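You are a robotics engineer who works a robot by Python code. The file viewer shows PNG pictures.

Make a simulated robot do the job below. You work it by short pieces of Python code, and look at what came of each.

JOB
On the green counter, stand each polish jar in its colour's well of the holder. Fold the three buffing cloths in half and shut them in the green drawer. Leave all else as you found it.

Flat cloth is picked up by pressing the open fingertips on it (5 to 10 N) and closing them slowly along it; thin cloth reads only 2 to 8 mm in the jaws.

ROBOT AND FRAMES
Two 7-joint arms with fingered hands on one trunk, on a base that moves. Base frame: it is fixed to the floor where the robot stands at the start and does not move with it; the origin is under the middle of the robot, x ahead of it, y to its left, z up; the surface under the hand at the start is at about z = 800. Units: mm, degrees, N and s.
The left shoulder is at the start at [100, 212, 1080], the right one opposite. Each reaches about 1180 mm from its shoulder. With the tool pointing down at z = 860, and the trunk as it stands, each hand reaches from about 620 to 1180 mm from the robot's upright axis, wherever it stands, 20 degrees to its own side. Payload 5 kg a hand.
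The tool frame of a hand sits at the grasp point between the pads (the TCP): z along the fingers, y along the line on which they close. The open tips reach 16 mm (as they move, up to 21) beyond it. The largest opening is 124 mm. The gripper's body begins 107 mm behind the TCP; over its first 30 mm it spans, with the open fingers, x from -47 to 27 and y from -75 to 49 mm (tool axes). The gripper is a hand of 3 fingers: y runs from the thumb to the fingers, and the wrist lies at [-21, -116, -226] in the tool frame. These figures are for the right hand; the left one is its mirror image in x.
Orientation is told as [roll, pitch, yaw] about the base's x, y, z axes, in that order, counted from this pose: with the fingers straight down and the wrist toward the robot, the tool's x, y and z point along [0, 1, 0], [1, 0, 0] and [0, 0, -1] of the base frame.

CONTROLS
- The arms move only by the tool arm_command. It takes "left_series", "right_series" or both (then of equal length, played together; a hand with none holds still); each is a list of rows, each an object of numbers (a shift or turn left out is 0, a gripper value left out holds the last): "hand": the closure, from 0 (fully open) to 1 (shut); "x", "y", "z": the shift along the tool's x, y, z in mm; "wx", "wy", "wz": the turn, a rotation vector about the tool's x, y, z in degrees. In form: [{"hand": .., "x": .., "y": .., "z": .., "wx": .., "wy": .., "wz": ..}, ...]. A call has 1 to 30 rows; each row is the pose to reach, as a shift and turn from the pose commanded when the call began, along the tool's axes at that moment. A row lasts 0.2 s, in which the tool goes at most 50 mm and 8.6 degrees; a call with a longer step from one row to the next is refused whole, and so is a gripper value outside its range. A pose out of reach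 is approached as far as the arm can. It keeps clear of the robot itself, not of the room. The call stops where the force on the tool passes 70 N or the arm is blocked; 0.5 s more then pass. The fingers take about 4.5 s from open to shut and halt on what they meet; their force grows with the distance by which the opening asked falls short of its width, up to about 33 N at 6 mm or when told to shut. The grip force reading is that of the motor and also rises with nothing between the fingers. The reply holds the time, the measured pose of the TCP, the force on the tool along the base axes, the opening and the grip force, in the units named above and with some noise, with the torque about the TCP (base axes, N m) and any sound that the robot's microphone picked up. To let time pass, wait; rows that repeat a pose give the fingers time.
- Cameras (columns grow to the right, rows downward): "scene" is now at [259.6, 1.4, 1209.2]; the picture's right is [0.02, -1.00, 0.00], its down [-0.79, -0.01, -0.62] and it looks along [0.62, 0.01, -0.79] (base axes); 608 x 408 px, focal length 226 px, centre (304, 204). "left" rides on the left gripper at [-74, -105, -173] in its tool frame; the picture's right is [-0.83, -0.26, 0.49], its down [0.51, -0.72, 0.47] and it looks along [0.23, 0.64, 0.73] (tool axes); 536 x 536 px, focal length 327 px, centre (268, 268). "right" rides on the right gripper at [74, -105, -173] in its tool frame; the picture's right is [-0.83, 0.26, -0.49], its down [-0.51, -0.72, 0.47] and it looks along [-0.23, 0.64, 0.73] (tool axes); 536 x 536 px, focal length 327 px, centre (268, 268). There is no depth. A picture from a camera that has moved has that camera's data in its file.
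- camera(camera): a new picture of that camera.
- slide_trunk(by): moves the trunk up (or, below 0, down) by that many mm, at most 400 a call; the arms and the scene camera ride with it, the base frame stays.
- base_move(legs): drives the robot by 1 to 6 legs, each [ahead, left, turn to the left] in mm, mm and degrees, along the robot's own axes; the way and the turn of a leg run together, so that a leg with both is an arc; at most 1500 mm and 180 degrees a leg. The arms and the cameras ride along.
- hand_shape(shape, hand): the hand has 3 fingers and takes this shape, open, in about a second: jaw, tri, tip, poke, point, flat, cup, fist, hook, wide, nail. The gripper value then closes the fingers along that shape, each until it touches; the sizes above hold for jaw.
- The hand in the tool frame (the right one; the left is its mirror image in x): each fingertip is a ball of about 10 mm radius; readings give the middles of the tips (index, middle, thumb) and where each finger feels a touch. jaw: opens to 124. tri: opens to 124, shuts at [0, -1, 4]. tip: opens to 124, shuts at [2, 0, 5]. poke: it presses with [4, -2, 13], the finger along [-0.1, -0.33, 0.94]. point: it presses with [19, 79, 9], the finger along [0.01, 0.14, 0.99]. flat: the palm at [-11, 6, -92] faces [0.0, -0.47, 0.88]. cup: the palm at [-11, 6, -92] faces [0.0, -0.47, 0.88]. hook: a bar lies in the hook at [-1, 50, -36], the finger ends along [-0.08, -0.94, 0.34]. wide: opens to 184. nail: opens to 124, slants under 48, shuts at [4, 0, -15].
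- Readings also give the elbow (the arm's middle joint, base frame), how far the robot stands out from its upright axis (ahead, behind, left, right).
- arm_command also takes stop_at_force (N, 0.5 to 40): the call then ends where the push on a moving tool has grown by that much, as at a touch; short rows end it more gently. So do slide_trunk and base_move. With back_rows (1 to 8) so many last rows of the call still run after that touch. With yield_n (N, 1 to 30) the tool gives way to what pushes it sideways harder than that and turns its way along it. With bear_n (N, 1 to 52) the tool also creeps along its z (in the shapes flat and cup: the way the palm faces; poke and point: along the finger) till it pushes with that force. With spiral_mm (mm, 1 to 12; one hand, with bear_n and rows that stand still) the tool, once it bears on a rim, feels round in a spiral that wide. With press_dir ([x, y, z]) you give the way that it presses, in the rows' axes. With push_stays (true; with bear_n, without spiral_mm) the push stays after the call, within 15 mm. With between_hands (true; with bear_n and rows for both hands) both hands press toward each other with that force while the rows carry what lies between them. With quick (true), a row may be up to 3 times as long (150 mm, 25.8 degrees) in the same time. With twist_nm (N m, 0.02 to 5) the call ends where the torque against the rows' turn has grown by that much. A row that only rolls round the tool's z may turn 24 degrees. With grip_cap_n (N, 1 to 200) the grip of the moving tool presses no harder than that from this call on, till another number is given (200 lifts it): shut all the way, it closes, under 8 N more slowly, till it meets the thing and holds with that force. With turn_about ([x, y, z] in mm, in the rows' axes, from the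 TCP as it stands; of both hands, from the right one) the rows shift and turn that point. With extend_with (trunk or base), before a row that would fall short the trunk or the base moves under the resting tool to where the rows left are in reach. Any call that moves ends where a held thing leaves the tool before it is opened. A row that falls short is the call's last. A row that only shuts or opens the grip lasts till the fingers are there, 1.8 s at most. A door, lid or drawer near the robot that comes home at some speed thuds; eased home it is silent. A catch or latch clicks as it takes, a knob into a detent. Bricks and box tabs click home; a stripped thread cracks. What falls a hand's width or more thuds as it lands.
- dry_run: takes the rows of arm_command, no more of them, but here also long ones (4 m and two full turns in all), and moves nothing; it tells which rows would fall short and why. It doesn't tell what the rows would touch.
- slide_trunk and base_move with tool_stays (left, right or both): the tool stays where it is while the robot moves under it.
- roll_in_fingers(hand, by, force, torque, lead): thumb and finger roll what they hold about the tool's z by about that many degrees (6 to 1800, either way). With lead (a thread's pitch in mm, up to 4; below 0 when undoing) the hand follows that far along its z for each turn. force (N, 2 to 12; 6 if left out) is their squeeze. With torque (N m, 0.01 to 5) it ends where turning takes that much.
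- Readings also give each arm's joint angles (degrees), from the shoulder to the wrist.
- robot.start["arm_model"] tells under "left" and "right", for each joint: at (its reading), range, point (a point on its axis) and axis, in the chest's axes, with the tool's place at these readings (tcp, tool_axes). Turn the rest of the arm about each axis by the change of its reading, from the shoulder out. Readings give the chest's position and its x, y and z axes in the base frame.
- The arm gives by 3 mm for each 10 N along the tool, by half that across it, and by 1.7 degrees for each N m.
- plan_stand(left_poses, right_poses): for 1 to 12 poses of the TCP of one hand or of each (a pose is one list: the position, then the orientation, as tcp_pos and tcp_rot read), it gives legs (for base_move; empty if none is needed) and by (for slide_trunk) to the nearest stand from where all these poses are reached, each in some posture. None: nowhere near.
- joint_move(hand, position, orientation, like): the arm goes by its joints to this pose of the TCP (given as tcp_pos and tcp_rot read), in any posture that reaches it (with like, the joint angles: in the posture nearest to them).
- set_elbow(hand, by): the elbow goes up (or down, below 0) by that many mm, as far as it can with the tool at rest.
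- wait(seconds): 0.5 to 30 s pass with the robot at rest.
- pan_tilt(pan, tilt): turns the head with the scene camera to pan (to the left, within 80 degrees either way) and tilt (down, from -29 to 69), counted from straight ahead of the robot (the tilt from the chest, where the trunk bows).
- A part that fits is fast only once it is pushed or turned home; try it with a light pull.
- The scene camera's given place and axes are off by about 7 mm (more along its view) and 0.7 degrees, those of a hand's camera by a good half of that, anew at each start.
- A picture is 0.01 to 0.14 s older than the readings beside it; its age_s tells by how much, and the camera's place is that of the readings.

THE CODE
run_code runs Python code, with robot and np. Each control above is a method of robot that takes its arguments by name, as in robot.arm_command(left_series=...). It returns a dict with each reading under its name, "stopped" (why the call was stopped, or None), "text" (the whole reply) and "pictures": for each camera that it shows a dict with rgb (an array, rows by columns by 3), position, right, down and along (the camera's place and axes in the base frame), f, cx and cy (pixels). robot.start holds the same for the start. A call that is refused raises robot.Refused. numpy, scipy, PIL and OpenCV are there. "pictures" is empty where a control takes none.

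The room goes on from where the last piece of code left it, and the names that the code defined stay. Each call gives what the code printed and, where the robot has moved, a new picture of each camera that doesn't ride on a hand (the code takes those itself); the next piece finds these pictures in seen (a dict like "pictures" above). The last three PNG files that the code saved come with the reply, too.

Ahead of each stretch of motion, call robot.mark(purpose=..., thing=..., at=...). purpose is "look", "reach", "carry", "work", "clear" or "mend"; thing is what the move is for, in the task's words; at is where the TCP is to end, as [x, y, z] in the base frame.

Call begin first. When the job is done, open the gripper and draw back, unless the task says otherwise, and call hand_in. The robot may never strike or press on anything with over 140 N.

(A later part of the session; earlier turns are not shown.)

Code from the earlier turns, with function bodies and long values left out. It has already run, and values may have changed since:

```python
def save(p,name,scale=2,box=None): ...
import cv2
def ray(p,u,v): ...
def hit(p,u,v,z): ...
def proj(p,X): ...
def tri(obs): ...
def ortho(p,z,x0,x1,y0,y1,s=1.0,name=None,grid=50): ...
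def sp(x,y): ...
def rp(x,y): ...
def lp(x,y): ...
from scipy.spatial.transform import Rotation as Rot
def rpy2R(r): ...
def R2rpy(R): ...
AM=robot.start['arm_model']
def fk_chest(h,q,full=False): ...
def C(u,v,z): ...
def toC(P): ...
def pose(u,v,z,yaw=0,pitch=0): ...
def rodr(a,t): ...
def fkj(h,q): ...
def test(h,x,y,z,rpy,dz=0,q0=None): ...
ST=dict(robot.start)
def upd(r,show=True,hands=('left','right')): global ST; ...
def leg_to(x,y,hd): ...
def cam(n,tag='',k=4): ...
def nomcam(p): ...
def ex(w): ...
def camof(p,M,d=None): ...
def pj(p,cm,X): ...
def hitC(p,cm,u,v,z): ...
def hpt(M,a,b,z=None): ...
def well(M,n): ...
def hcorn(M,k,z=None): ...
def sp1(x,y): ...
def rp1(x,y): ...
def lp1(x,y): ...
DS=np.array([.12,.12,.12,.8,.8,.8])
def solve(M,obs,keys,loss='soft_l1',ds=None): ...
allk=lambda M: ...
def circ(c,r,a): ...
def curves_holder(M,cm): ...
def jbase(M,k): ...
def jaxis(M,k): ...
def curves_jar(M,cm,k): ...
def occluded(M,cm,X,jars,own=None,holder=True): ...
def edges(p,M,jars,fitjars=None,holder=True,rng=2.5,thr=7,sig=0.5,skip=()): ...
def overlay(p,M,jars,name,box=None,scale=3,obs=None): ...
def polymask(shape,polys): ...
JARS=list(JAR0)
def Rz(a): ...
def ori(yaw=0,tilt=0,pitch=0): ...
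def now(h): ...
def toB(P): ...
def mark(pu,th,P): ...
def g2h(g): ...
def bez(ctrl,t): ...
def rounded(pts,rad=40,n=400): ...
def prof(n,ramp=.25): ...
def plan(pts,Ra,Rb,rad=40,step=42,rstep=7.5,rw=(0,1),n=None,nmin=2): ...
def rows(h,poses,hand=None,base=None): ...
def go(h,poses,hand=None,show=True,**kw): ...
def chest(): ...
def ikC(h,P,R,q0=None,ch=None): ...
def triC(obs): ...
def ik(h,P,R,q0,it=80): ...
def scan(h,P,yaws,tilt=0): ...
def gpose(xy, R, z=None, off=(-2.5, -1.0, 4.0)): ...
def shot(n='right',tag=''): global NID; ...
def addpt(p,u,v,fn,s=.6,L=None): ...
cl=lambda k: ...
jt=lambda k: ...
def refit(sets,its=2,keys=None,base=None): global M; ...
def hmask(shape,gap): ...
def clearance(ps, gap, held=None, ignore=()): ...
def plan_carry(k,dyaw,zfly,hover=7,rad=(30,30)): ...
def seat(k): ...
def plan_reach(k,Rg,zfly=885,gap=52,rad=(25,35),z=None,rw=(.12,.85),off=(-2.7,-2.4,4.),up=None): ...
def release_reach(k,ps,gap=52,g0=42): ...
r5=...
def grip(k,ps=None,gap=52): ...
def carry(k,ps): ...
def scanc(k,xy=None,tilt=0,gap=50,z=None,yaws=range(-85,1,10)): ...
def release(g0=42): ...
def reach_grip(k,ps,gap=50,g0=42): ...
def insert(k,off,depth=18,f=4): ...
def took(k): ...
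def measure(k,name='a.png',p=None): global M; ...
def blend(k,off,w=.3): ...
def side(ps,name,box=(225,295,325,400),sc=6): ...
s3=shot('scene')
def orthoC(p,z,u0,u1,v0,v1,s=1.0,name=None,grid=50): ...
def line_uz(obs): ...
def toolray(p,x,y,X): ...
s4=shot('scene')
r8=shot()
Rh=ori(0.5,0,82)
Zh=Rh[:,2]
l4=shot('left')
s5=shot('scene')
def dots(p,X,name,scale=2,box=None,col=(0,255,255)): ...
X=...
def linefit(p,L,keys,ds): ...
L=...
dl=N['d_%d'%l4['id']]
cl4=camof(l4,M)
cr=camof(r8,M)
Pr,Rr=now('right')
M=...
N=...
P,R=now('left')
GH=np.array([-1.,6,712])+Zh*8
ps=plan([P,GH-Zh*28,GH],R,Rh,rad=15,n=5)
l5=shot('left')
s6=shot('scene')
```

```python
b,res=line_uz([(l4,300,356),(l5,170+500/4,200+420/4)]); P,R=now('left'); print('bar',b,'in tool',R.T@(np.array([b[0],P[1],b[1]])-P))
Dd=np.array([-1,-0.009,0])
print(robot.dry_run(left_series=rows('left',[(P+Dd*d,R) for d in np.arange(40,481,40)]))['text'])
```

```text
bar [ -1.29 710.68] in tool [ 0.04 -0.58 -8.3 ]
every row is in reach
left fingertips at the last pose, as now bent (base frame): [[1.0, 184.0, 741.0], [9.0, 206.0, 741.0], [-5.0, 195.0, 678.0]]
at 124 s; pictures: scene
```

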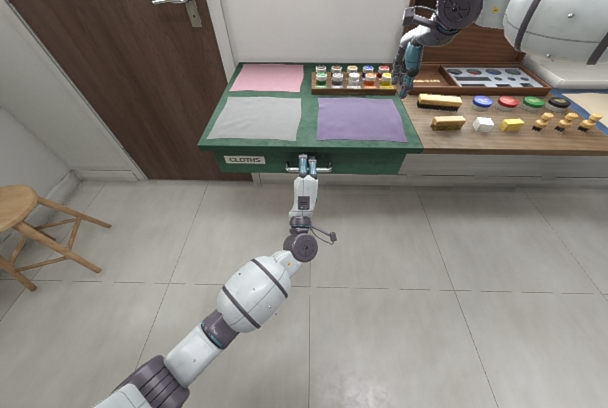

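```python
r=go('left',[(P,R)],1.0,grip_cap_n=25); print(r['left_fingertips'])
P,R=now('left'); PH0=P.copy()
mark('work','green drawer',P+Dd*330)
r=go('left',[(P+Dd*d,R) for d in (5,10,15,20,25)],stop_at_force=25)
if not r['stopped']:
    P,R=now('left'); r=go('left',plan([P,P+Dd*175],R,R,step=25),yield_n=8)
l6=shot('left'); s7=shot('scene'); save(l6,'a.png',1.7); save(s7,'b.png',4,(150,50,460,300))
```

```text
t 125.8 stopped: None
  left C [  7.4   6.1 710.5] rot [0.9, -82.0, -19.5] F [2.0, -0.3, 0.6] gap 0.0 gf 25.0 q [48.5, 14.6, -42.0, 93.9, -108.4, -46.8, 115.1]
  extra {'left_mean force': [-0.6, 0.01, -0.77], 'left_touch': [[-8.9, 5.6, -6.9], [15.2, 4.9, -5.3], [-1.0, -3.3, -6.6]], 'right_mean force': [-0.12, -0.27, 0.11], "left joints allow a turn about the tool's z of": [50.0, -150.0]}
[[-9.4, 8.9, 5.1], [14.7, 4.4, 3.7], [0.2, -8.7, 2.7]]
t 127.3 stopped: None
  left C [-15.8   5.3 710.9] rot [-0.3, -81.9, -18.4] F [5.2, -3.6, -1.0] gap 0.0 gf 25.2 q [46.3, 15.3, -42.2, 96.9, -108.4, -47.2, 113.8]
  extra {'left_touch': [[-3.8, 4.1, -3.8], [11.6, 0.6, -2.8], [-0.1, -3.1, -5.0]], "left joints allow a turn about the tool's z of": [50.0, -150.0]}
t 129.6 stopped: None
  left C [-190.6    4.2  710. ] rot [-0.4, -81.9, -18.4] F [5.7, -1.6, -1.0] gap 0.0 gf 24.7 q [30.5, 21.3, -46.9, 113.6, -113.3, -53.7, 108.0]
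  extra {'left_touch': [[-4.5, 3.9, -4.6], [13.0, 1.1, -3.7], [-0.4, -2.5, -5.8]], "left joints allow a turn about the tool's z of": [50.0, -60.0]}
at 130 s; pictures: scene, a.png, b.png
```

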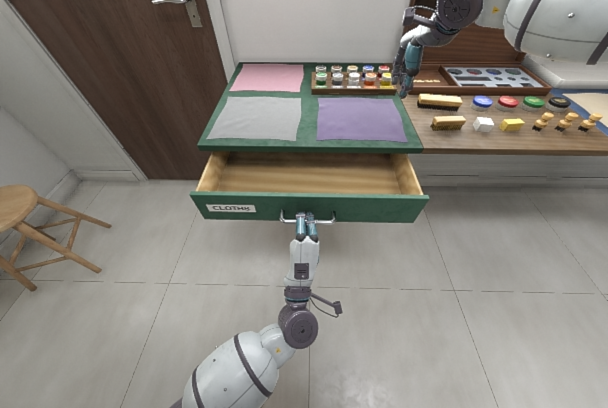

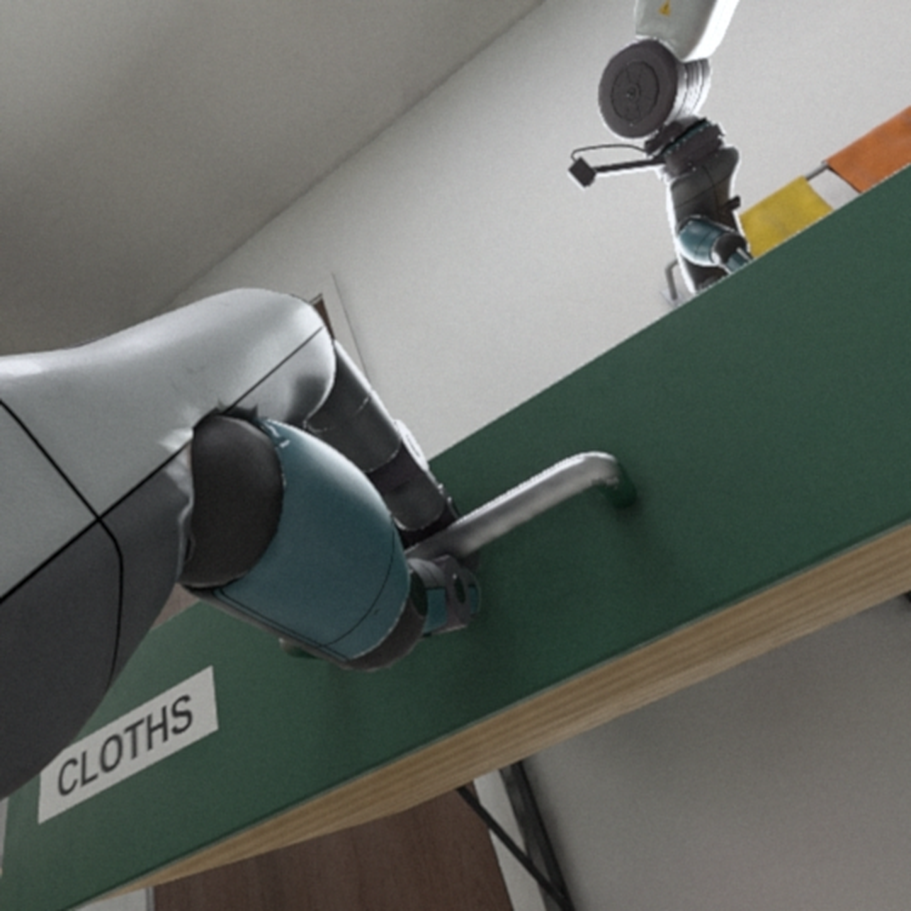

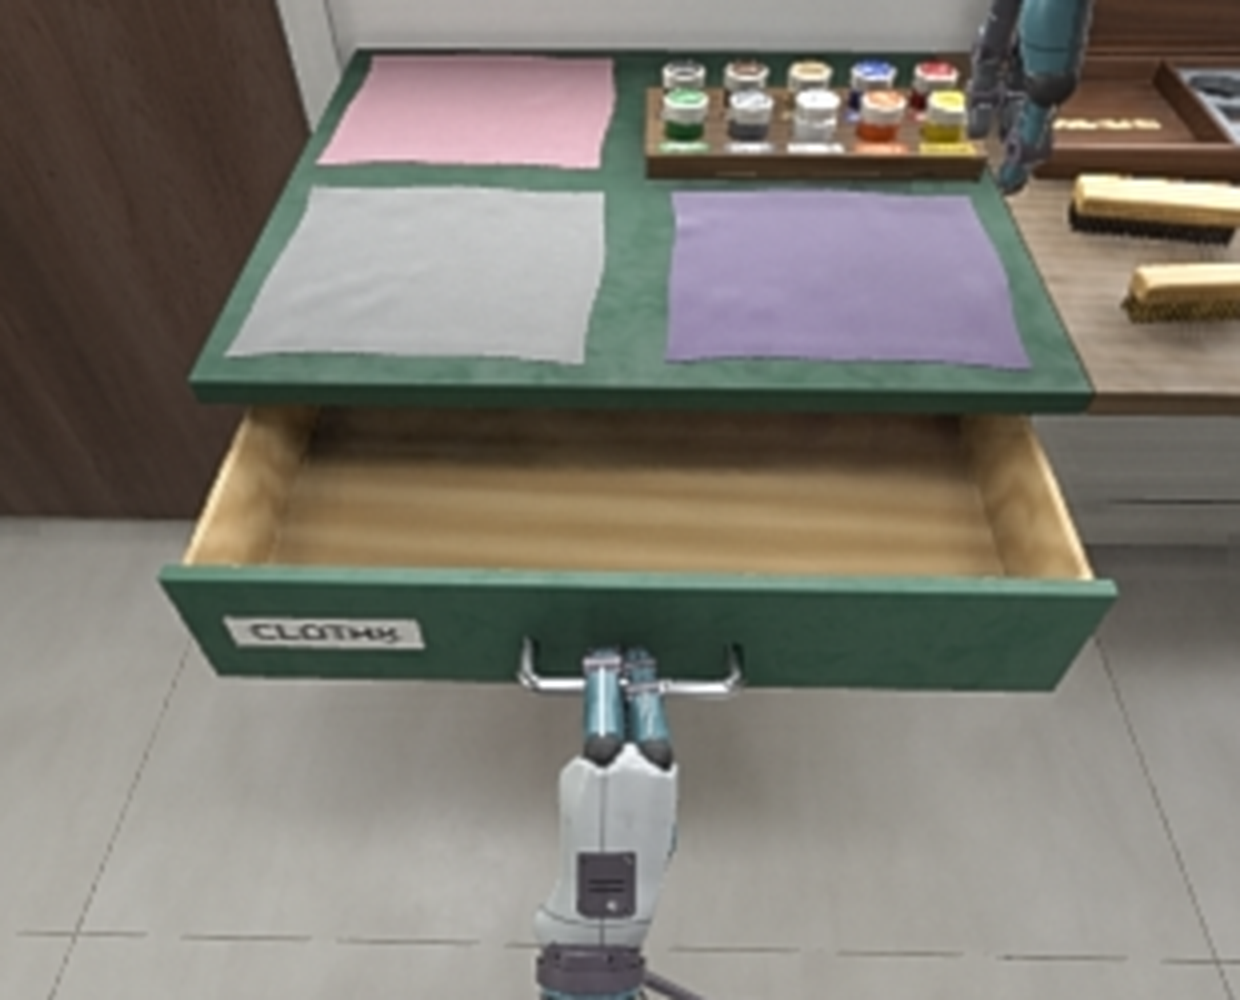

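```python
P,R=now('left'); rem=312-(PH0[0]-P[0]); n=int(np.ceil(rem/5))
r=go('left',[(P+Dd*d,R) for d in np.linspace(0,rem,n+1)[1:]],stop_at_force=10)
print('pulled',PH0-now('left')[0],toC(r['left_elbow']))
s8=shot('scene'); save(s8,'b.png',4,(150,50,460,330))
```

```text
t 134.6 stopped: None
  left C [-303.9    3.2  709.1] rot [-0.8, -82.0, -18.0] F [7.2, 1.6, -1.2] gap 0.0 gf 25.0 q [21.3, 25.3, -52.2, 120.2, -120.2, -60.1, 106.9]
  extra {'left_touch': [[-4.0, 3.3, -3.7], [11.7, 1.2, -2.5], [-0.2, -3.0, -5.2]], "left joints allow a turn about the tool's z of": [60.0, -20.0]}
pulled [311.34   2.95   1.4 ] [-792.75  389.46  652.  ]
at 135 s; pictures: scene, b.png
```

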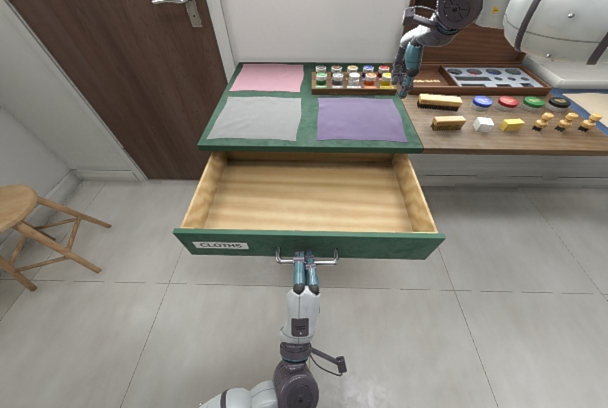

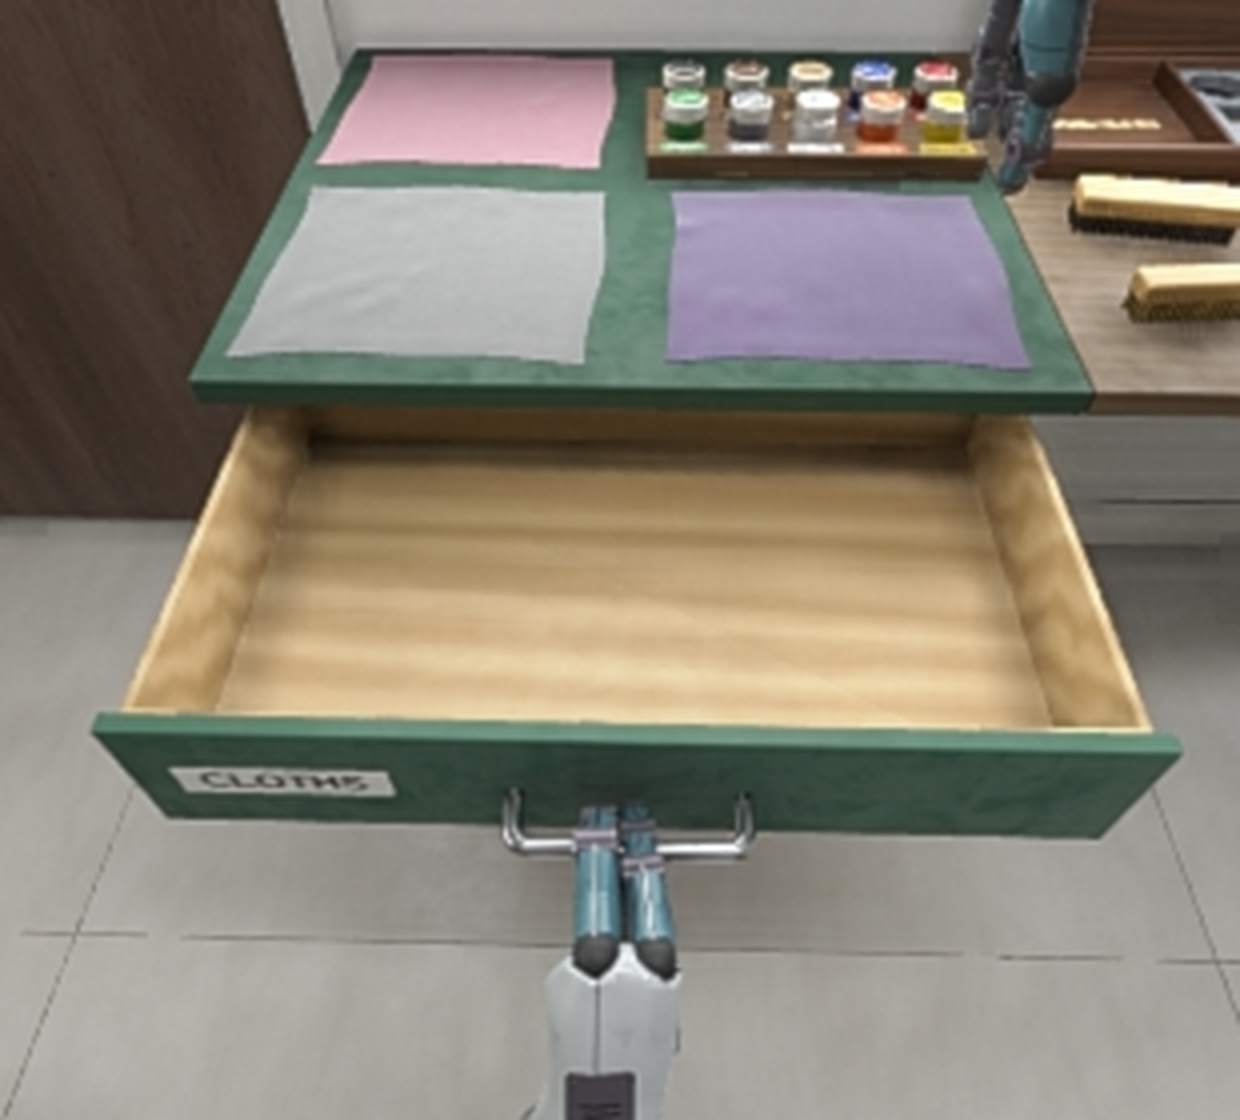

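```python
cm=camof(s8,M); f8=lambda x,y,z:hitC(s8,cm,150+x/4,50+y/4,z)
def hitU(p,x,y,u):
    R,o=camof(p,M); d=R@np.array([(x-p['cx'])/p['f'],(y-p['cy'])/p['f'],1]); return o+d*(u-o[0])/d[0]
for nm,(x,y) in dict(TL=(93,729),TR=(1181,752),BL=(168,817),BR=(1101,836)).items(): print(nm,hitU(s8,150+x/4,50+y/4,32-310))
for z in(665,675): print(z,[f8(x,y,z) for x,y in((310,440),(968,447),(220,712),(1052,728))])
print('side tops',[f8(x,y,768) for x,y in((130,708),(255,408),(1140,726),(1022,418))],'panel back',f8(640,719,777))
def cloth_mask(p,col):
    hsv=cv2.cvtColor(p['rgb'],cv2.COLOR_RGB2HSV).astype(int); h,s,v=hsv[...,0]*2,hsv[...,1],hsv[...,2]
    return dict(purple=(h>245)&(h<295)&(s>35)&(v>60),pink=((h>315)|(h<5))&(s>30)&(s<120)&(v>90),grey=(s<18)&(v>110))[col]
orthoC(s3,805.5,-20,620,-330,350,1.8,'a.png',25)
ch=chest()
for nm,vl,vr,u in(('purple',-45,-259,153),('grey',287,69,151)):
    for h,v in(('left',vl),('right',vr)):
        q0=ST[h+'_joint angles'] if h=='right' else [71,46,-13,123,45,-102,32]; s=''
        for P_,pt in(([u,v,819],2),([60,v,940],2),([-30,v,810],2),([-160,v,690],2),([-160,v,690],20)):
            q,e,m,el,wr=ikC(h,np.array(P_,float),ori(0,0,pt),q0); q0=q; s+=f' | e{e:.0f} m{m:.0f} el{np.round(el).astype(int)}'
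        print(nm,h,s)
```

```text
TL [-278.    315.4   771.42]
TR [-278.   -292.33  780.57]
BL [-278.    317.18  657.89]
BR [-278.   -293.56  673.01]
665 [array([ 92.9 , 310.51, 665.  ]), array([ 102.05, -288.8 ,  665.  ]), array([-199.46,  303.7 ,  665.  ]), array([-193.23, -287.5 ,  665.  ])]
675 [array([ 81.51, 305.  , 675.  ]), array([  90.49, -283.45,  675.  ]), array([-205.56,  298.31,  675.  ]), array([-199.44, -282.18,  675.  ])]
side tops [array([-261.26,  301.68,  768.  ]), array([ 10.94, 305.14, 768.  ]), array([-254.17, -283.41,  768.  ]), array([  17.27, -281.32,  768.  ])] panel back [-264.49    3.53  777.  ]
purple left  | e0 m29 el[-268  265  883] | e0 m21 el[-246  349 1007] | e0 m27 el[-269  402  989] | e0 m22 el[-287  418  952] | e0 m18 el[-297  413  920]
purple right  | e0 m41 el[-334 -527 1098] | e0 m37 el[-389 -579 1125] | e0 m28 el[-439 -617 1071] | e0 m14 el[-507 -648 1019] | e18 m0 el[-716 -356  630]
grey left  | e0 m34 el[-351  452  860] | e0 m26 el[-377  539  948] | e0 m29 el[-470  596  916] | e0 m15 el[-574  643  917] | e0 m10 el[-618  653  919]
grey right  | e0 m39 el[-226 -309 1108] | e0 m34 el[-245 -357 1164] | e0 m35 el[-246 -378 1114] | e0 m22 el[-241 -364 1069] | e0 m7 el[-223 -285 1129]
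at 135 s; pictures: a.png
```

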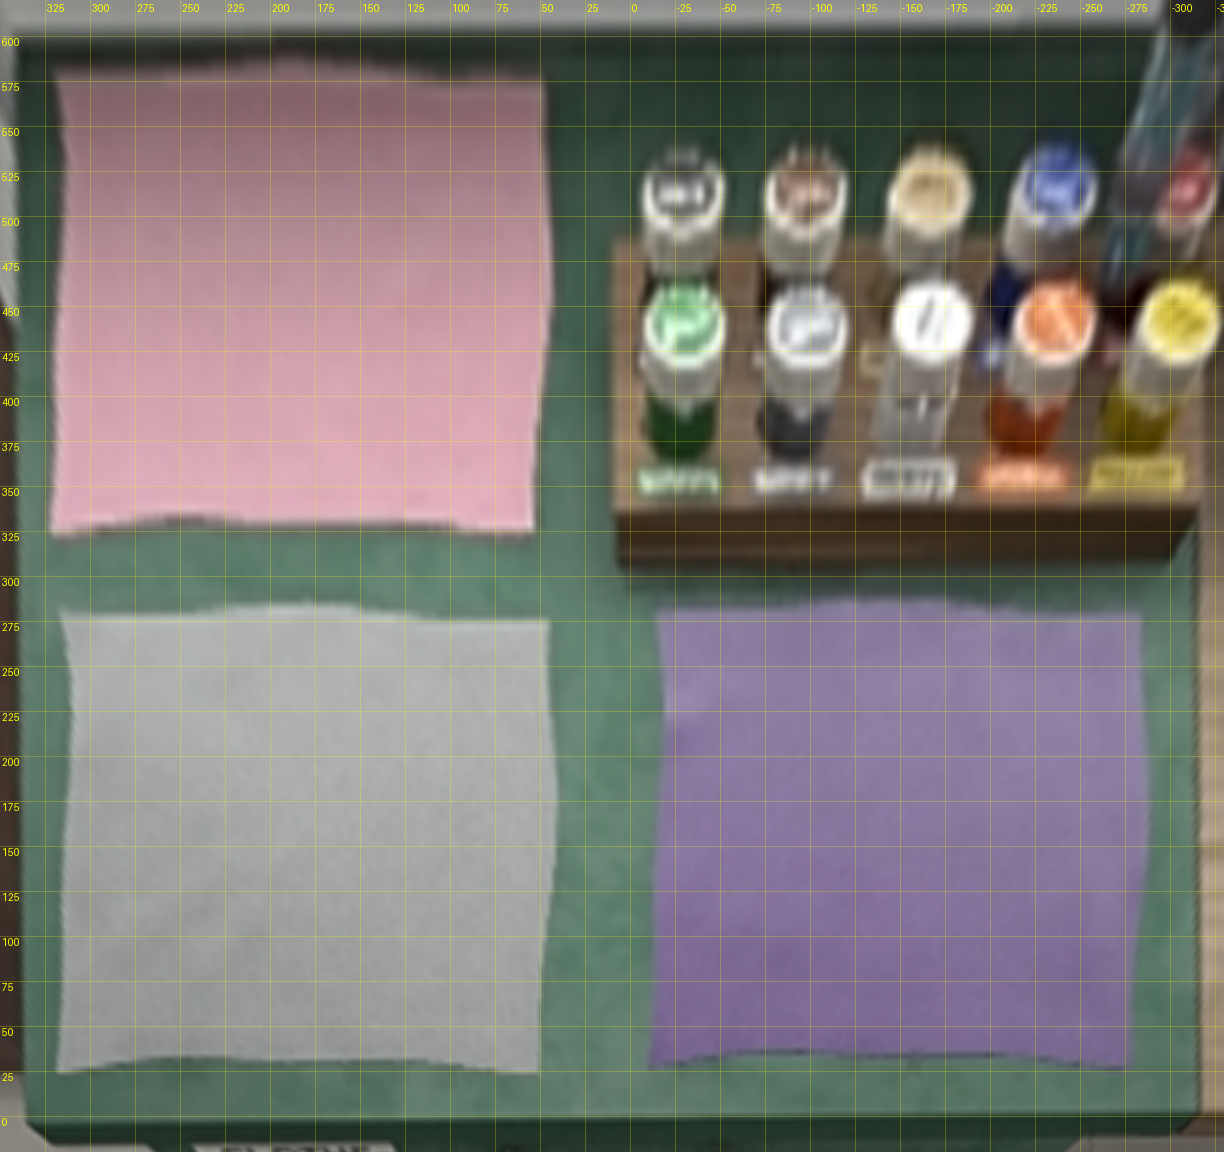

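```python
P,R=now('left')
r=go('left',[(P+Dd*d,R) for d in (5,10,15,20,25)],stop_at_force=10)
PULL=PH0[0]-now('left')[0][0]-1.5; print('pull',PULL)
def track(h,ps,q0,ch=None,lim=0.0):
    c,A=ch or chest(); q=np.array(q0,float); out=[]; rg=np.array(AM[h]['range'])
    p0,r0_,_,_=fkj(h,q)
    for P,R in ps:
        Pt,Rt=A.T@(P-c),A.T@R
        for k in range(12):
            p,r,J,pts=fkj(h,q); e=np.r_[Pt-p,300*Rot.from_matrix(Rt@r.T).as_rotvec()]
            dq=J.T@np.linalg.solve(J@J.T+100*np.eye(6),e)*.5; q=np.clip(q+np.degrees(dq),rg[:,0],rg[:,1])
        p,r,J,pts=fkj(h,q); out.append((q.copy(),np.linalg.norm(Pt-p),c+A@pts[3],c+A@pts[5]))
    return out
ps=plan([[-96.2,324.4,893.9],[-130,9,740],[-42.4,5.4,724.3]],ori(.4),Rh,rad=80,rw=(0,.93),rstep=8.2)
print(track('left',ps,[71.2,46.5,-12.8,122.8,45.5,-101.9,32.3])[-1])
print(track('left',plan([[7,6,710],[-304,3,709]],Rh,Rh),[48.5,14.6,-42.0,93.9,-108.5,-46.9,115.2])[-1])
P,R=now('left')
ps=plan([P,P+[-60,0,6],[P[0]-55,0,870],[160,-45,860]],R,ori(0.5,0,2.2),rad=[25,90],rw=(.08,.75))
for (p_,r_),t in zip(ps,track('left',ps,ST['left_joint angles'])): print(np.round(p_),round(R2rpy(r_)[1]),np.round(t[0]),round(t[1]),np.round(t[2]),np.round(t[3]))
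print(robot.dry_run(left_series=rows('left',ps))['text'])
```

```text
t 136.0 stopped: None
  left C [-329.5    3.2  709.2] rot [-1.2, -82.0, -17.6] F [7.2, 2.5, -1.9] gap 0.0 gf 25.5 q [19.3, 26.2, -53.6, 121.3, -122.0, -61.8, 106.8]
  extra {'left_touch': [[-3.8, 2.4, -4.1], [12.3, 0.9, -2.0], [1.0, -2.9, -6.0]], "left joints allow a turn about the tool's z of": [60.0, -10.0]}
pull 335.4284080292345
(array([  43.41,   15.66,  -41.7 ,  101.46, -107.94,  -46.78,  110.56]), np.float64(0.0019046507002232025), array([-613.69,  318.1 ,  627.34]), array([-282.06,   24.64,  641.06]))
(array([  20.54,   24.54,  -51.39,  120.1 , -121.  ,  -59.55,  107.09]), np.float64(0.0031151915097736016), array([-798.48,  383.8 ,  650.8 ]), array([-543.64,   22.25,  625.74]))
[-337.    3.  710.] -82 [  19.   26.  -54.  122. -123.  -62.  107.] 0 [-812.  398.  660.] [-577.   24.  627.]
[-349.    3.  711.] -82 [  18.   27.  -55.  122. -123.  -63.  107.] 0 [-819.  401.  663.] [-589.   24.  628.]
[-366.    3.  713.] -82 [  16.   27.  -56.  123. -125.  -64.  106.] 0 [-829.  405.  668.] [-605.   24.  630.]
[-384.    3.  722.] -82 [  15.   28.  -56.  125. -126.  -64.  105.] 0 [-841.  409.  674.] [-624.   24.  639.]
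[-388.    3.  748.] -79 [  13.   28.  -56.  130. -123.  -61.  101.] 0 [-854.  406.  677.] [-631.   23.  675.]
[-387.    2.  778.] -76 [  11.   26.  -55.  135. -118.  -56.   93.] 0 [-871.  395.  679.] [-635.   23.  721.]
[-385.    1.  813.] -71 [   8.   23.  -53.  142. -109.  -50.   82.] 0 [-895.  367.  678.] [-636.   22.  778.]
[-369.   -1.  844.] -65 [  6.  16. -51. 144. -95. -44.  64.] 43 [-912.  314.  670.] [-622.    8.  807.]
[-340.   -4.  863.] -58 [  9.   9. -49. 144. -75. -45.  43.] 79 [-894.  254.  651.] [-587.   -9.  833.]
[-305.   -7.  868.] -51 [ 16.   2. -47. 144. -59. -55.  27.] 83 [-837.  204.  628.] [-538.  -17.  869.]
[-270.   -9.  868.] -44 [ 24.  -4. -43. 144. -47. -66.  17.] 63 [-771.  153.  617.] [-490.  -16.  914.]
[-235.  -12.  867.] -37 [ 32. -10. -38. 144. -40. -76.  10.] 31 [-705.  105.  620.] [-448.   -6.  963.]
[-200.  -15.  867.] -30 [ 39. -16. -32. 143. -35. -85.   5.] 0 [-646.   64.  634.] [-412.    5. 1005.]
[-165.  -18.  866.] -23 [ 46. -20. -26. 137. -32. -92.   2.] 0 [-593.   35.  654.] [-359.    2. 1029.]
[-129.  -21.  865.] -17 [ 52. -23. -21. 131. -31. -97.  -0.] 0 [-546.   14.  677.] [-305.   -1. 1049.]
[-94. -24. 865.] -11 [  58.  -23.  -17.  124.  -29. -102.    0.] 3 [-500.   16.  697.] [-251.   -3. 1063.]
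[-59. -27. 864.] -6 [  64.  -23.  -14.  117.  -27. -105.    1.] 3 [-461.   18.  718.] [-198.   -5. 1075.]
[-24. -30. 863.] -3 [  69.  -23.  -11.  109.  -25. -106.    2.] 2 [-429.   20.  740.] [-150.   -9. 1083.]
[ 11. -33. 863.] -2 [  72.  -23.   -9.  104.  -24. -103.    3.] 0 [-409.   22.  755.] [-114.  -12. 1084.]
[ 46. -36. 862.] -2 [  76.  -23.   -7.   98.  -23. -100.    4.] 0 [-390.   25.  771.] [ -79.  -15. 1083.]
[ 76. -38. 862.] -2 [ 78. -22.  -6.  92. -22. -98.   5.] 0 [-374.   29.  785.] [ -48.  -18. 1082.]
[102. -40. 861.] -2 [ 81. -22.  -5.  87. -21. -95.   5.] 0 [-360.   32.  799.] [ -22.  -20. 1082.]
[124. -42. 861.] -2 [ 83. -22.  -4.  83. -21. -93.   6.] 0 [-348.   35.  812.] [  -1.  -22. 1082.]
[140. -43. 860.] -2 [ 85. -21.  -3.  80. -21. -91.   7.] 0 [-339.   38.  822.] [  16.  -23. 1081.]
[152. -44. 860.] -2 [ 86. -21.  -3.  77. -20. -90.   7.] 0 [-332.   40.  830.] [  28.  -24. 1081.]
[160. -45. 860.] -2 [ 87. -21.  -2.  76. -20. -89.   7.] 0 [-328.   41.  836.] [  35.  -25. 1081.]
left hand would fall short: row 8, 9, 10, 11, 12, 13, 14, 15, 16, 17, 18, 19, 20, 21 (row 8: joint 4 at its end (1 is at the shoulder); short by 24.0 mm and 4.0 degrees; another posture of the arm reaches the last pose; with extend_with the robot looks for a place from which the rows are in reach)
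left fingertips at the last pose, as now bent (base frame): [[581.0, -59.0, 857.0], [584.0, -39.0, 858.0], [570.0, -49.0, 858.0]]
at 136 s; pictures: scene
```

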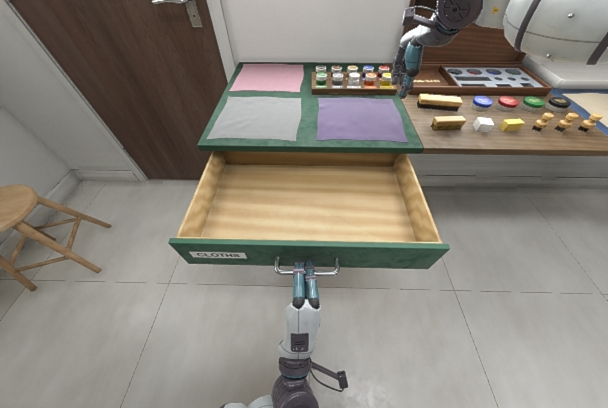

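```python
def boxd(X,lo,hi): return np.linalg.norm(np.maximum(np.maximum(np.array(lo)-X,X-np.array(hi)),0),axis=-1)
def room_boxes(pull=None):
    f=32-(PULL if pull is None else pull)
    return dict(slab=([0,-1200,780],[610,337,804.5]),panel=([f-2,-294,655],[f+19,318,779]),sideL=([f,299,660],[20,312,770]),sideR=([f,-293,660],[20,-281,770]),floor=([f,-290,655],[f+410,310,673]),bar=([f-44,-68,711],[f,85,725]),holder=([304,-303,804],[447,11,860]),wall=([606,-1200,0],[700,1500,2500]),brush=([100,-700,804],[280,-345,850]))
def hand_spheres(h,gap):
    w=gap/2+10; s=1 if h=='right' else -1; pip=50+gap*.13; dip=26+gap*.37
    L=[(8,w,5,10),(-16,w,5,10),(0,-w-1,3,10),(8,dip,-9,12),(-18,dip,-9,12),(9,pip,-37,13),(-20,pip,-37,13),(9,50,-70,13),(-21,50,-70,13),(0,-35-gap*.27,-27,17),(0,-48,-60,19),(0,-42,-90,24),(-5,22,-110,32),(-8,-25,-125,38),(-12,-45,-160,40),(-18,-85,-185,38),(74,-105,-180,20),(-21,-116,-226,52)]
    L=np.array(L,float); L[:,0]*=s; return L
def arm_clear(h,ps,gap,q0=None,ch=None,skip=(),tr=None):
    tr=tr or track(h,ps,ST[h+'_joint angles'] if q0 is None else q0,ch); S=hand_spheres(h,gap); best=(999,''); BX=room_boxes(); c,A=ch or chest(); sh=c+A@np.array(AM[h]['point'][1]); bh=(999,'')
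    for i,((P,R),(q,e,el,wr)) in enumerate(zip(ps,tr)):
        X=P+S[:,:3]@R.T; t=np.linspace(0,1,8)[:,None]; Y=np.r_[el*(1-t)+wr*t,sh*(1-t)+el*t]; ry=np.r_[[75,75,75,80,80,75,55,52],np.full(8,75)]
        for k,(lo,hi) in BX.items():
            if k in skip: continue
            d=boxd(X,lo,hi)-S[:,3]; bh=min(bh,(round(d.min(),1),f'hand{d.argmin()}-{k} row{i}'))
            d=boxd(Y,lo,hi)-ry; best=min(best,(round(d.min(),1),f'arm{d.argmin()}-{k} row{i}'))
    rg=np.array(AM[h]['range']); m=min(np.minimum(t[0]-rg[:,0],rg[:,1]-t[0]).min() for t in tr)
    return dict(hand=bh,arm=best,margin=round(m),err=round(max(t[1] for t in tr)),el=np.round(tr[-1][2]),q=np.round(tr[-1][0]))
P,R=now('left'); Rd=ori(0.5,0,2.2)
for nm,goal in(('purple',[160,-45,860]),('grey',[157,287,860])):
  for v1 in(-60,3,80):
    for rw0 in(.25,.35):
        ps=plan([P,P+[-58,0,6],[P[0]-50,v1,865],[-150,v1*.5+goal[1]*.5,890],goal],R,Rd,rad=[25,70,100],rw=(rw0,.95))
        print(nm,v1,rw0,len(ps),arm_clear('left',ps[2:],48))
```

```text
purple -60 0.25 25 {'hand': (np.float64(14.5), 'hand1-bar row0'), 'arm': (np.float64(-20.5), 'arm1-panel row17'), 'margin': 0, 'err': 2, 'el': array([-328.,   38.,  836.]), 'q': array([ 87., -21.,  -2.,  76., -21., -89.,   7.])}
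purple -60 0.35 29 {'hand': (np.float64(10.7), 'hand1-bar row0'), 'arm': (np.float64(-25.0), 'arm1-panel row21'), 'margin': 2, 'err': 0, 'el': array([-325.,   48.,  834.]), 'q': array([ 87., -20.,  -4.,  76., -19., -90.,   8.])}
purple 3 0.25 25 {'hand': (np.float64(14.2), 'hand1-bar row0'), 'arm': (np.float64(-36.2), 'arm1-panel row17'), 'margin': 0, 'err': 0, 'el': array([-318.,   72.,  831.]), 'q': array([ 88., -17.,  -8.,  76., -14., -91.,  12.])}
purple 3 0.35 29 {'hand': (np.float64(10.5), 'hand1-bar row0'), 'arm': (np.float64(-39.7), 'arm1-panel row20'), 'margin': 3, 'err': 0, 'el': array([-313.,   86.,  831.]), 'q': array([ 88., -15., -11.,  76., -12., -91.,  14.])}
purple 80 0.25 25 {'hand': (np.float64(15.1), 'hand1-bar row0'), 'arm': (np.float64(-45.3), 'arm1-panel row17'), 'margin': 0, 'err': 46, 'el': array([-303.,  118.,  833.]), 'q': array([ 89., -10., -17.,  76.,  -6., -92.,  19.])}
purple 80 0.35 29 {'hand': (np.float64(10.9), 'hand1-bar row0'), 'arm': (np.float64(-49.1), 'arm1-panel row20'), 'margin': 0, 'err': 7, 'el': array([-300.,  128.,  834.]), 'q': array([ 90.,  -9., -19.,  76.,  -4., -92.,  20.])}
grey -60 0.25 25 {'hand': (np.float64(18.3), 'hand1-bar row0'), 'arm': (np.float64(-26.4), 'arm1-panel row17'), 'margin': 0, 'err': 43, 'el': array([-325.,  358.,  824.]), 'q': array([ 87.,  18., -11.,  83.,  20., -91.,   9.])}
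grey -60 0.35 29 {'hand': (np.float64(12.1), 'hand1-bar row0'), 'arm': (np.float64(8.8), 'arm2-panel row19'), 'margin': 0, 'err': 10, 'el': array([-330.,  394.,  841.]), 'q': array([ 88.,  23., -18.,  83.,  26., -89.,  14.])}
grey 3 0.25 25 {'hand': (np.float64(16.7), 'hand1-bar row0'), 'arm': (np.float64(23.6), 'arm2-panel row16'), 'margin': 0, 'err': 63, 'el': array([-331.,  401.,  845.]), 'q': array([ 88.,  24., -20.,  83.,  27., -88.,  15.])}
grey 3 0.35 29 {'hand': (np.float64(11.4), 'hand1-bar row0'), 'arm': (np.float64(43.6), 'arm3-panel row17'), 'margin': 0, 'err': 23, 'el': array([-334.,  427.,  862.]), 'q': array([ 90.,  28., -26.,  83.,  32., -86.,  19.])}
grey 80 0.25 25 {'hand': (np.float64(16.3), 'hand1-bar row0'), 'arm': (np.float64(70.9), 'arm3-panel row15'), 'margin': 0, 'err': 92, 'el': array([-335.,  438.,  871.]), 'q': array([ 91.,  30., -28.,  83.,  34., -85.,  20.])}
grey 80 0.35 29 {'hand': (np.float64(11.3), 'hand1-bar row0'), 'arm': (np.float64(80.8), 'arm4-panel row16'), 'margin': 0, 'err': 46, 'el': array([-337.,  454.,  885.]), 'q': array([ 93.,  32., -33.,  83.,  37., -83.,  23.])}
at 136 s; pictures: none, as the robot has not moved
```

```python
def swivel(h,q0,by,ch=None):
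    c,A=ch or chest(); q=np.array(q0,float); P0,R0_,_,pts=fkj(h,q); z0=(A@pts[3])[2]; rg=np.array(AM[h]['range'])
    for k in range(400):
        p,r,J,pts=fkj(h,q); z=(A@pts[3])[2]
        if (z-z0)*np.sign(by)>=abs(by): break
        n=np.linalg.svd(J)[2][-1]; dz=(A@fkj(h,q+n*.1)[3][3])[2]-z
        e=np.r_[P0-p,300*Rot.from_matrix(R0_@r.T).as_rotvec()]
        qn=q+n*np.sign(dz*by)*1.0+np.degrees(J.T@np.linalg.solve(J@J.T+np.eye(6),e))
        if (qn<rg[:,0]+2).any() or (qn>rg[:,1]-2).any(): break
        q=qn
    return q,c+A@fkj(h,q)[3][3]
def cloth_path(u,v,vd,z0=819):
    return plan([[u,v,z0],[u,v,960],[-60,vd,950],[-68,vd,785],[-195,vd,692]],Rd,Rd,rad=[50,70,25])
P,R=now('left')
for by in(150,220,300):
    q1,el=swivel('left',ST['left_joint angles'],by); print('by',by,np.round(q1),el)
    ps=plan([P,P+[-58,0,6],[P[0]-50,-30,862],[-150,-45,890],[160,-46,860]],R,Rd,rad=[25,70,100],rw=(.3,.95))
    a=arm_clear('left',ps[2:],48,q1); print('  reach',a)
    a=arm_clear('left',cloth_path(156,-46,-24),0,a['q'],skip=('floor',)); print('  purple',a)
    a=arm_clear('left',plan([[-195,-24,692],[-190,-24,860],[153,283,880],[153,283,819]],Rd,Rd)[:-2],50,a['q'],skip=('floor',)); print('  togrey',a)
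    a=arm_clear('left',cloth_path(153,283,250),0,a['q'],skip=('floor',)); print('  grey',a)
a=arm_clear('right',[now('right')]+cloth_path(155,-254,-232)[2:],0,skip=('floor',)); print('R purple',a)
a=arm_clear('right',plan([[-195,-232,692],[-190,-232,860],[151,75,880],[151,75,819]],Rd,Rd)[:-2],50,a['q'],skip=('floor',)); print('R togrey',a)
a=arm_clear('right',cloth_path(151,75,42)[2:],0,a['q'],skip=('floor',)); print('R grey',a)
```

```text
by 150 [  76.   31. -117.  121.  -93. -113.   91.] [-440.55  430.34  747.24]
  reach {'hand': (np.float64(12.8), 'hand1-bar row0'), 'arm': (np.float64(6.9), 'arm1-panel row11'), 'margin': 1, 'err': 0, 'el': array([-248.,  284.,  939.]), 'q': array([106.,  12., -56.,  76.,  31., -85.,  48.])}
  purple {'hand': (np.float64(9.4), 'hand0-slab row0'), 'arm': (np.float64(-5.7), 'arm1-panel row15'), 'margin': 6, 'err': 0, 'el': array([-389.,  414.,  782.]), 'q': array([  80.,   29.,  -68.,  128.,   15., -102.,   74.])}
  togrey {'hand': (np.float64(20.5), 'hand10-panel row0'), 'arm': (np.float64(0.6), 'arm1-panel row3'), 'margin': 0, 'err': 4, 'el': array([-346.,  492.,  923.]), 'q': array([ 98.,  39., -46.,  84.,  44., -77.,  30.])}
  grey {'hand': (np.float64(9.3), 'hand0-slab row0'), 'arm': (np.float64(82.7), 'arm7-panel row19'), 'margin': 9, 'err': 0, 'el': array([-574.,  632.,  894.]), 'q': array([ 63.,  64., -47., 135.,  28., -75.,  63.])}
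by 220 [  76.   31. -117.  121.  -93. -113.   91.] [-440.55  430.34  747.24]
  reach {'hand': (np.float64(12.8), 'hand1-bar row0'), 'arm': (np.float64(6.9), 'arm1-panel row11'), 'margin': 1, 'err': 0, 'el': array([-248.,  284.,  939.]), 'q': array([106.,  12., -56.,  76.,  31., -85.,  48.])}
  purple {'hand': (np.float64(9.4), 'hand0-slab row0'), 'arm': (np.float64(-5.7), 'arm1-panel row15'), 'margin': 6, 'err': 0, 'el': array([-389.,  414.,  782.]), 'q': array([  80.,   29.,  -68.,  128.,   15., -102.,   74.])}
  togrey {'hand': (np.float64(20.5), 'hand10-panel row0'), 'arm': (np.float64(0.6), 'arm1-panel row3'), 'margin': 0, 'err': 4, 'el': array([-346.,  492.,  923.]), 'q': array([ 98.,  39., -46.,  84.,  44., -77.,  30.])}
  grey {'hand': (np.float64(9.3), 'hand0-slab row0'), 'arm': (np.float64(82.7), 'arm7-panel row19'), 'margin': 9, 'err': 0, 'el': array([-574.,  632.,  894.]), 'q': array([ 63.,  64., -47., 135.,  28., -75.,  63.])}
by 300 [  76.   31. -117.  121.  -93. -113.   91.] [-440.55  430.34  747.24]
  reach {'hand': (np.float64(12.8), 'hand1-bar row0'), 'arm': (np.float64(6.9), 'arm1-panel row11'), 'margin': 1, 'err': 0, 'el': array([-248.,  284.,  939.]), 'q': array([106.,  12., -56.,  76.,  31., -85.,  48.])}
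  purple {'hand': (np.float64(9.4), 'hand0-slab row0'), 'arm': (np.float64(-5.7), 'arm1-panel row15'), 'margin': 6, 'err': 0, 'el': array([-389.,  414.,  782.]), 'q': array([  80.,   29.,  -68.,  128.,   15., -102.,   74.])}
  togrey {'hand': (np.float64(20.5), 'hand10-panel row0'), 'arm': (np.float64(0.6), 'arm1-panel row3'), 'margin': 0, 'err': 4, 'el': array([-346.,  492.,  923.]), 'q': array([ 98.,  39., -46.,  84.,  44., -77.,  30.])}
  grey {'hand': (np.float64(9.3), 'hand0-slab row0'), 'arm': (np.float64(82.7), 'arm7-panel row19'), 'margin': 9, 'err': 0, 'el': array([-574.,  632.,  894.]), 'q': array([ 63.,  64., -47., 135.,  28., -75.,  63.])}
R purple {'hand': (np.float64(15.4), 'hand8-sideR row17'), 'arm': (np.float64(82.6), 'arm7-panel row18'), 'margin': 9, 'err': 0, 'el': array([-480., -640., 1061.]), 'q': array([ 123.,   67., -115.,  135., -153.,   65.,  -93.])}
R togrey {'hand': (np.float64(15.7), 'hand8-sideR row0'), 'arm': (np.float64(92.3), 'arm7-panel row0'), 'margin': 4, 'err': 0, 'el': array([-227., -306., 1125.]), 'q': array([ 132.,   16., -101.,   76., -119.,   64., -110.])}
R grey {'hand': (np.float64(19.4), 'hand6-slab row11'), 'arm': (np.float64(82.6), 'arm7-panel row17'), 'margin': 17, 'err': 0, 'el': array([-253., -395., 1054.]), 'q': array([ 124.,   27., -113.,  127., -145.,   85.,  -69.])}
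at 136 s; pictures: none, as the robot has not moved
```

```python
P,R=now('left')
for um,pt,rw0,v1 in((-170,25,.45,-40),(-140,15,.45,-40),(-200,40,.5,-40),(-120,2.2,.4,-50)):
    ps1=plan([P,P+[-58,0,6],[P[0]-50,v1,868],[um,-46,890]],R,ori(.5,0,pt),rad=[25,70],rw=(rw0,1),rstep=8.2)
    a1=arm_clear('left',ps1[2:],48); print(um,pt,len(ps1),a1)
    for by in(250,350):
        q1,el=swivel('left',a1['q'],by)
        ps2=plan([ps1[-1][0],[160,-46,860]],ps1[-1][1],Rd,rw=(0,.7))
        a=arm_clear('left',ps2,48,q1); b=arm_clear('left',cloth_path(156,-46,-24)[2:],0,a['q'],skip=('floor',))
        print('   by',by,np.round(el),np.round(q1),'reach',a['arm'],a['margin'],a['el'],'lay',b['arm'],b['margin'],b['el'])
```

```text
-170 25 21 {'hand': (np.float64(10.1), 'hand1-bar row0'), 'arm': (np.float64(103.3), 'arm3-bar row18'), 'margin': 0, 'err': 28, 'el': array([-596.,    9.,  665.]), 'q': array([ 46., -23., -30., 137., -37., -91.,   2.])}
   by 250 [-592.    9.  666.] [ 46. -23. -30. 137. -37. -91.   2.] reach (np.float64(-21.3), 'arm0-panel row8') 0 [-327.   42.  835.] lay (np.float64(-15.9), 'arm0-panel row5') 0 [-653.   72.  631.]
   by 350 [-592.    9.  666.] [ 46. -23. -30. 137. -37. -91.   2.] reach (np.float64(-21.3), 'arm0-panel row8') 0 [-327.   42.  835.] lay (np.float64(-15.9), 'arm0-panel row5') 0 [-653.   72.  631.]
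-140 15 24 {'hand': (np.float64(9.7), 'hand1-bar row0'), 'arm': (np.float64(60.6), 'arm2-bar row21'), 'margin': 0, 'err': 23, 'el': array([-520.,   12.,  689.]), 'q': array([  56.,  -23.,  -25.,  130.,  -33., -104.,    3.])}
   by 250 [-519.   12.  690.] [  56.  -23.  -25.  130.  -33. -104.    3.] reach (np.float64(-21.6), 'arm0-panel row7') 0 [-327.   43.  835.] lay (np.float64(-15.9), 'arm0-panel row5') 0 [-653.   72.  631.]
   by 350 [-519.   12.  690.] [  56.  -23.  -25.  130.  -33. -104.    3.] reach (np.float64(-21.6), 'arm0-panel row7') 0 [-327.   43.  835.] lay (np.float64(-15.9), 'arm0-panel row5') 0 [-653.   72.  631.]
-200 40 17 {'hand': (np.float64(13.1), 'hand1-bar row0'), 'arm': (np.float64(147.1), 'arm4-bar row14'), 'margin': 0, 'err': 19, 'el': array([-692.,   48.,  636.]), 'q': array([ 33., -17., -37., 142., -43., -71.,   7.])}
   by 250 [-694.   51.  635.] [ 33. -17. -37. 142. -43. -71.   7.] reach (np.float64(-21.1), 'arm0-panel row9') 0 [-327.   42.  836.] lay (np.float64(-15.9), 'arm0-panel row5') 0 [-653.   72.  631.]
   by 350 [-694.   51.  635.] [ 33. -17. -37. 142. -43. -71.   7.] reach (np.float64(-21.1), 'arm0-panel row9') 0 [-327.   42.  836.] lay (np.float64(-15.9), 'arm0-panel row5') 0 [-653.   72.  631.]
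-120 2.2 26 {'hand': (np.float64(9.5), 'hand1-bar row0'), 'arm': (np.float64(19.8), 'arm1-bar row23'), 'margin': 0, 'err': 28, 'el': array([-457.,   15.,  722.]), 'q': array([  65.,  -23.,  -19.,  122.,  -29., -115.,    3.])}
   by 250 [-457.   15.  722.] [  65.  -23.  -19.  122.  -29. -115.    3.] reach (np.float64(-23.9), 'arm0-panel row6') 0 [-325.   49.  834.] lay (np.float64(-18.6), 'arm0-panel row5') 0 [-649.   79.  629.]
   by 350 [-457.   15.  722.] [  65.  -23.  -19.  122.  -29. -115.    3.] reach (np.float64(-23.9), 'arm0-panel row6') 0 [-325.   49.  834.] lay (np.float64(-18.6), 'arm0-panel row5') 0 [-649.   79.  629.]
at 136 s; pictures: none, as the robot has not moved
```

```python
P,R=now('left'); c,A=chest()
def jpath(h,qa,qb,n=25):
    ps=[];tr=[]
    for t in np.linspace(0,1,n):
        q=np.array(qa)*(1-t)+np.array(qb)*t; p,r,J,pts=fkj(h,q); ps.append((c+A@p,A@r)); tr.append((q,0,c+A@pts[3],c+A@pts[5]))
    return ps,tr
qB=swivel('left',ikC('left',np.array([160,-46,865.]),Rd,[106,12,-56,76,31,-85,48])[0],0)[0]
q0_=track('left',[(np.array([160,-46,865.]),Rd)]*3,[106,12,-56,76,31,-85,48])[-1][0]
for by in(60,110,150):
    qB,el=swivel('left',q0_,by); b=arm_clear('left',cloth_path(156,-46,-24)[2:],0,qB,skip=('floor',)); print('target',np.round(qB),np.round(el),'lay',b['arm'],b['margin'],b['el'])
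qB,el=swivel('left',q0_,110)
for zt in(780,820,860):
    ps1=plan([P,P+[-58,0,6],[P[0]-55,-5,zt]],R,R,rad=25); a1=arm_clear('left',ps1[2:],48)
    qA=track('left',ps1,ST['left_joint angles'])[-1][0]; ps,tr=jpath('left',qA,qB)
    print(zt,a1['margin'],np.round(qA),arm_clear('left',ps,48,tr=tr))
    print(np.round([p for p,r in ps[::3]]).astype(int).tolist(),np.round([t[2] for t in tr[::3]]).astype(int).tolist())
for by in(30,50,70):
    q1,el=swivel('left',ST['left_joint angles'],by)
    for v1,rw0 in((-30,.3),(-30,.2),(20,.3)):
        ps=plan([P,P+[-58,0,6],[P[0]-50,v1,862],[-150,-45,900],[160,-46,865]],R,Rd,rad=[25,70,100],rw=(rw0,.95))
        print('by',by,v1,rw0,np.round(q1),arm_clear('left',ps[2:],48,q1))
```

```text
target [114.  16. -71.  76.  42. -80.  56.] [-238.  313. 1003.] lay (np.float64(31.7), 'arm2-panel row17') 15 [-335.  437.  871.]
target [121.  17. -82.  76.  50. -74.  61.] [-234.  325. 1052.] lay (np.float64(65.2), 'arm4-panel row17') 16 [-303.  438.  939.]
target [127.  18. -92.  76.  56. -70.  65.] [-233.  327. 1093.] lay (np.float64(82.7), 'arm7-panel row17') 16 [-281.  430.  996.]
780 12 [  14.   26.  -56.  132. -124.  -59.   99.] {'hand': (np.float64(-52.0), 'hand17-panel row11'), 'arm': (np.float64(-80.0), 'arm3-panel row15'), 'margin': 12, 'err': 0, 'el': array([-234.,  325., 1052.]), 'q': array([121.,  17., -82.,  76.,  50., -74.,  61.])}
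[[-385, -5, 780], [-297, -31, 714], [-208, -56, 660], [-120, -73, 624], [-38, -79, 612], [36, -75, 627], [97, -63, 675], [139, -52, 755], [160, -46, 865]] [[-849, 397, 671], [-750, 388, 644], [-648, 379, 641], [-546, 370, 661], [-451, 361, 704], [-368, 352, 769], [-302, 343, 851], [-256, 334, 947], [-234, 325, 1052]]
820 7 [  13.   25.  -56.  137. -122.  -56.   94.] {'hand': (np.float64(-52.0), 'hand17-bar row11'), 'arm': (np.float64(-80.0), 'arm3-panel row15'), 'margin': 7, 'err': 0, 'el': array([-234.,  325., 1052.]), 'q': array([121.,  17., -82.,  76.,  50., -74.,  61.])}
[[-385, -5, 820], [-304, -43, 751], [-220, -76, 692], [-135, -98, 649], [-53, -106, 629], [22, -98, 638], [87, -80, 679], [134, -60, 756], [160, -46, 865]] [[-855, 388, 669], [-755, 380, 642], [-651, 372, 638], [-548, 364, 658], [-453, 357, 702], [-369, 349, 767], [-302, 341, 850], [-256, 333, 947], [-234, 325, 1052]]
860 3 [  13.   23.  -56.  141. -120.  -52.   88.] {'hand': (np.float64(-52.0), 'hand17-panel row12'), 'arm': (np.float64(-80.0), 'arm3-panel row15'), 'margin': 3, 'err': 0, 'el': array([-234.,  325., 1052.]), 'q': array([121.,  17., -82.,  76.,  50., -74.,  61.])}
[[-385, -5, 860], [-311, -55, 789], [-233, -99, 726], [-152, -127, 676], [-71, -135, 648], [7, -124, 649], [76, -99, 684], [129, -70, 757], [160, -46, 865]] [[-861, 374, 666], [-760, 367, 638], [-654, 361, 634], [-550, 355, 654], [-453, 349, 699], [-369, 343, 765], [-302, 337, 848], [-256, 331, 946], [-234, 325, 1052]]
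by 30 -30 0.3 [  49.   36.  -87.  121. -104.  -89.   95.] {'hand': (np.float64(12.9), 'hand1-bar row0'), 'arm': (np.float64(-53.5), 'arm0-panel row17'), 'margin': 4, 'err': 0, 'el': array([-275.,  197.,  862.]), 'q': array([ 94.,   0., -33.,  76.,  10., -92.,  31.])}
by 30 -30 0.2 [  49.   36.  -87.  121. -104.  -89.   95.] {'hand': (np.float64(18.5), 'hand1-bar row0'), 'arm': (np.float64(-54.7), 'arm0-panel row15'), 'margin': 0, 'err': 0, 'el': array([-280.,  184.,  855.]), 'q': array([ 93.,  -2., -30.,  76.,   8., -92.,  29.])}
by 30 20 0.3 [  49.   36.  -87.  121. -104.  -89.   95.] {'hand': (np.float64(13.0), 'hand1-bar row0'), 'arm': (np.float64(-53.5), 'arm0-panel row17'), 'margin': 2, 'err': 0, 'el': array([-273.,  205.,  867.]), 'q': array([ 95.,   1., -34.,  76.,  12., -91.,  33.])}
by 50 -30 0.3 [  60.   35.  -99.  121. -100.  -98.   93.] {'hand': (np.float64(12.9), 'hand1-bar row0'), 'arm': (np.float64(-43.3), 'arm0-panel row16'), 'margin': 4, 'err': 0, 'el': array([-263.,  236.,  888.]), 'q': array([ 98.,   5., -42.,  76.,  19., -90.,  38.])}
by 50 -30 0.2 [  60.   35.  -99.  121. -100.  -98.   93.] {'hand': (np.float64(18.5), 'hand1-bar row0'), 'arm': (np.float64(-48.7), 'arm0-panel row14'), 'margin': 0, 'err': 0, 'el': array([-267.,  224.,  879.]), 'q': array([ 97.,   4., -39.,  76.,  16., -91.,  36.])}
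by 50 20 0.3 [  60.   35.  -99.  121. -100.  -98.   93.] {'hand': (np.float64(13.0), 'hand1-bar row0'), 'arm': (np.float64(-38.7), 'arm0-panel row15'), 'margin': 2, 'err': 0, 'el': array([-260.,  243.,  895.]), 'q': array([ 99.,   6., -44.,  76.,  21., -90.,  40.])}
by 70 -30 0.3 [  69.   33. -109.  121.  -96. -106.   92.] {'hand': (np.float64(12.9), 'hand1-bar row0'), 'arm': (np.float64(-8.8), 'arm0-panel row15'), 'margin': 4, 'err': 0, 'el': array([-254.,  263.,  915.]), 'q': array([102.,   9., -49.,  76.,  26., -88.,  43.])}
by 70 -30 0.2 [  69.   33. -109.  121.  -96. -106.   92.] {'hand': (np.float64(18.5), 'hand1-bar row0'), 'arm': (np.float64(-27.7), 'arm0-panel row13'), 'margin': 0, 'err': 0, 'el': array([-257.,  252.,  904.]), 'q': array([101.,   8., -46.,  76.,  23., -89.,  41.])}
by 70 20 0.3 [  69.   33. -109.  121.  -96. -106.   92.] {'hand': (np.float64(13.0), 'hand1-bar row0'), 'arm': (np.float64(-0.0), 'arm1-panel row13'), 'margin': 2, 'err': 0, 'el': array([-252.,  269.,  922.]), 'q': array([103.,  10., -51.,  76.,  27., -87.,  45.])}
at 136 s; pictures: none, as the robot has not moved
```

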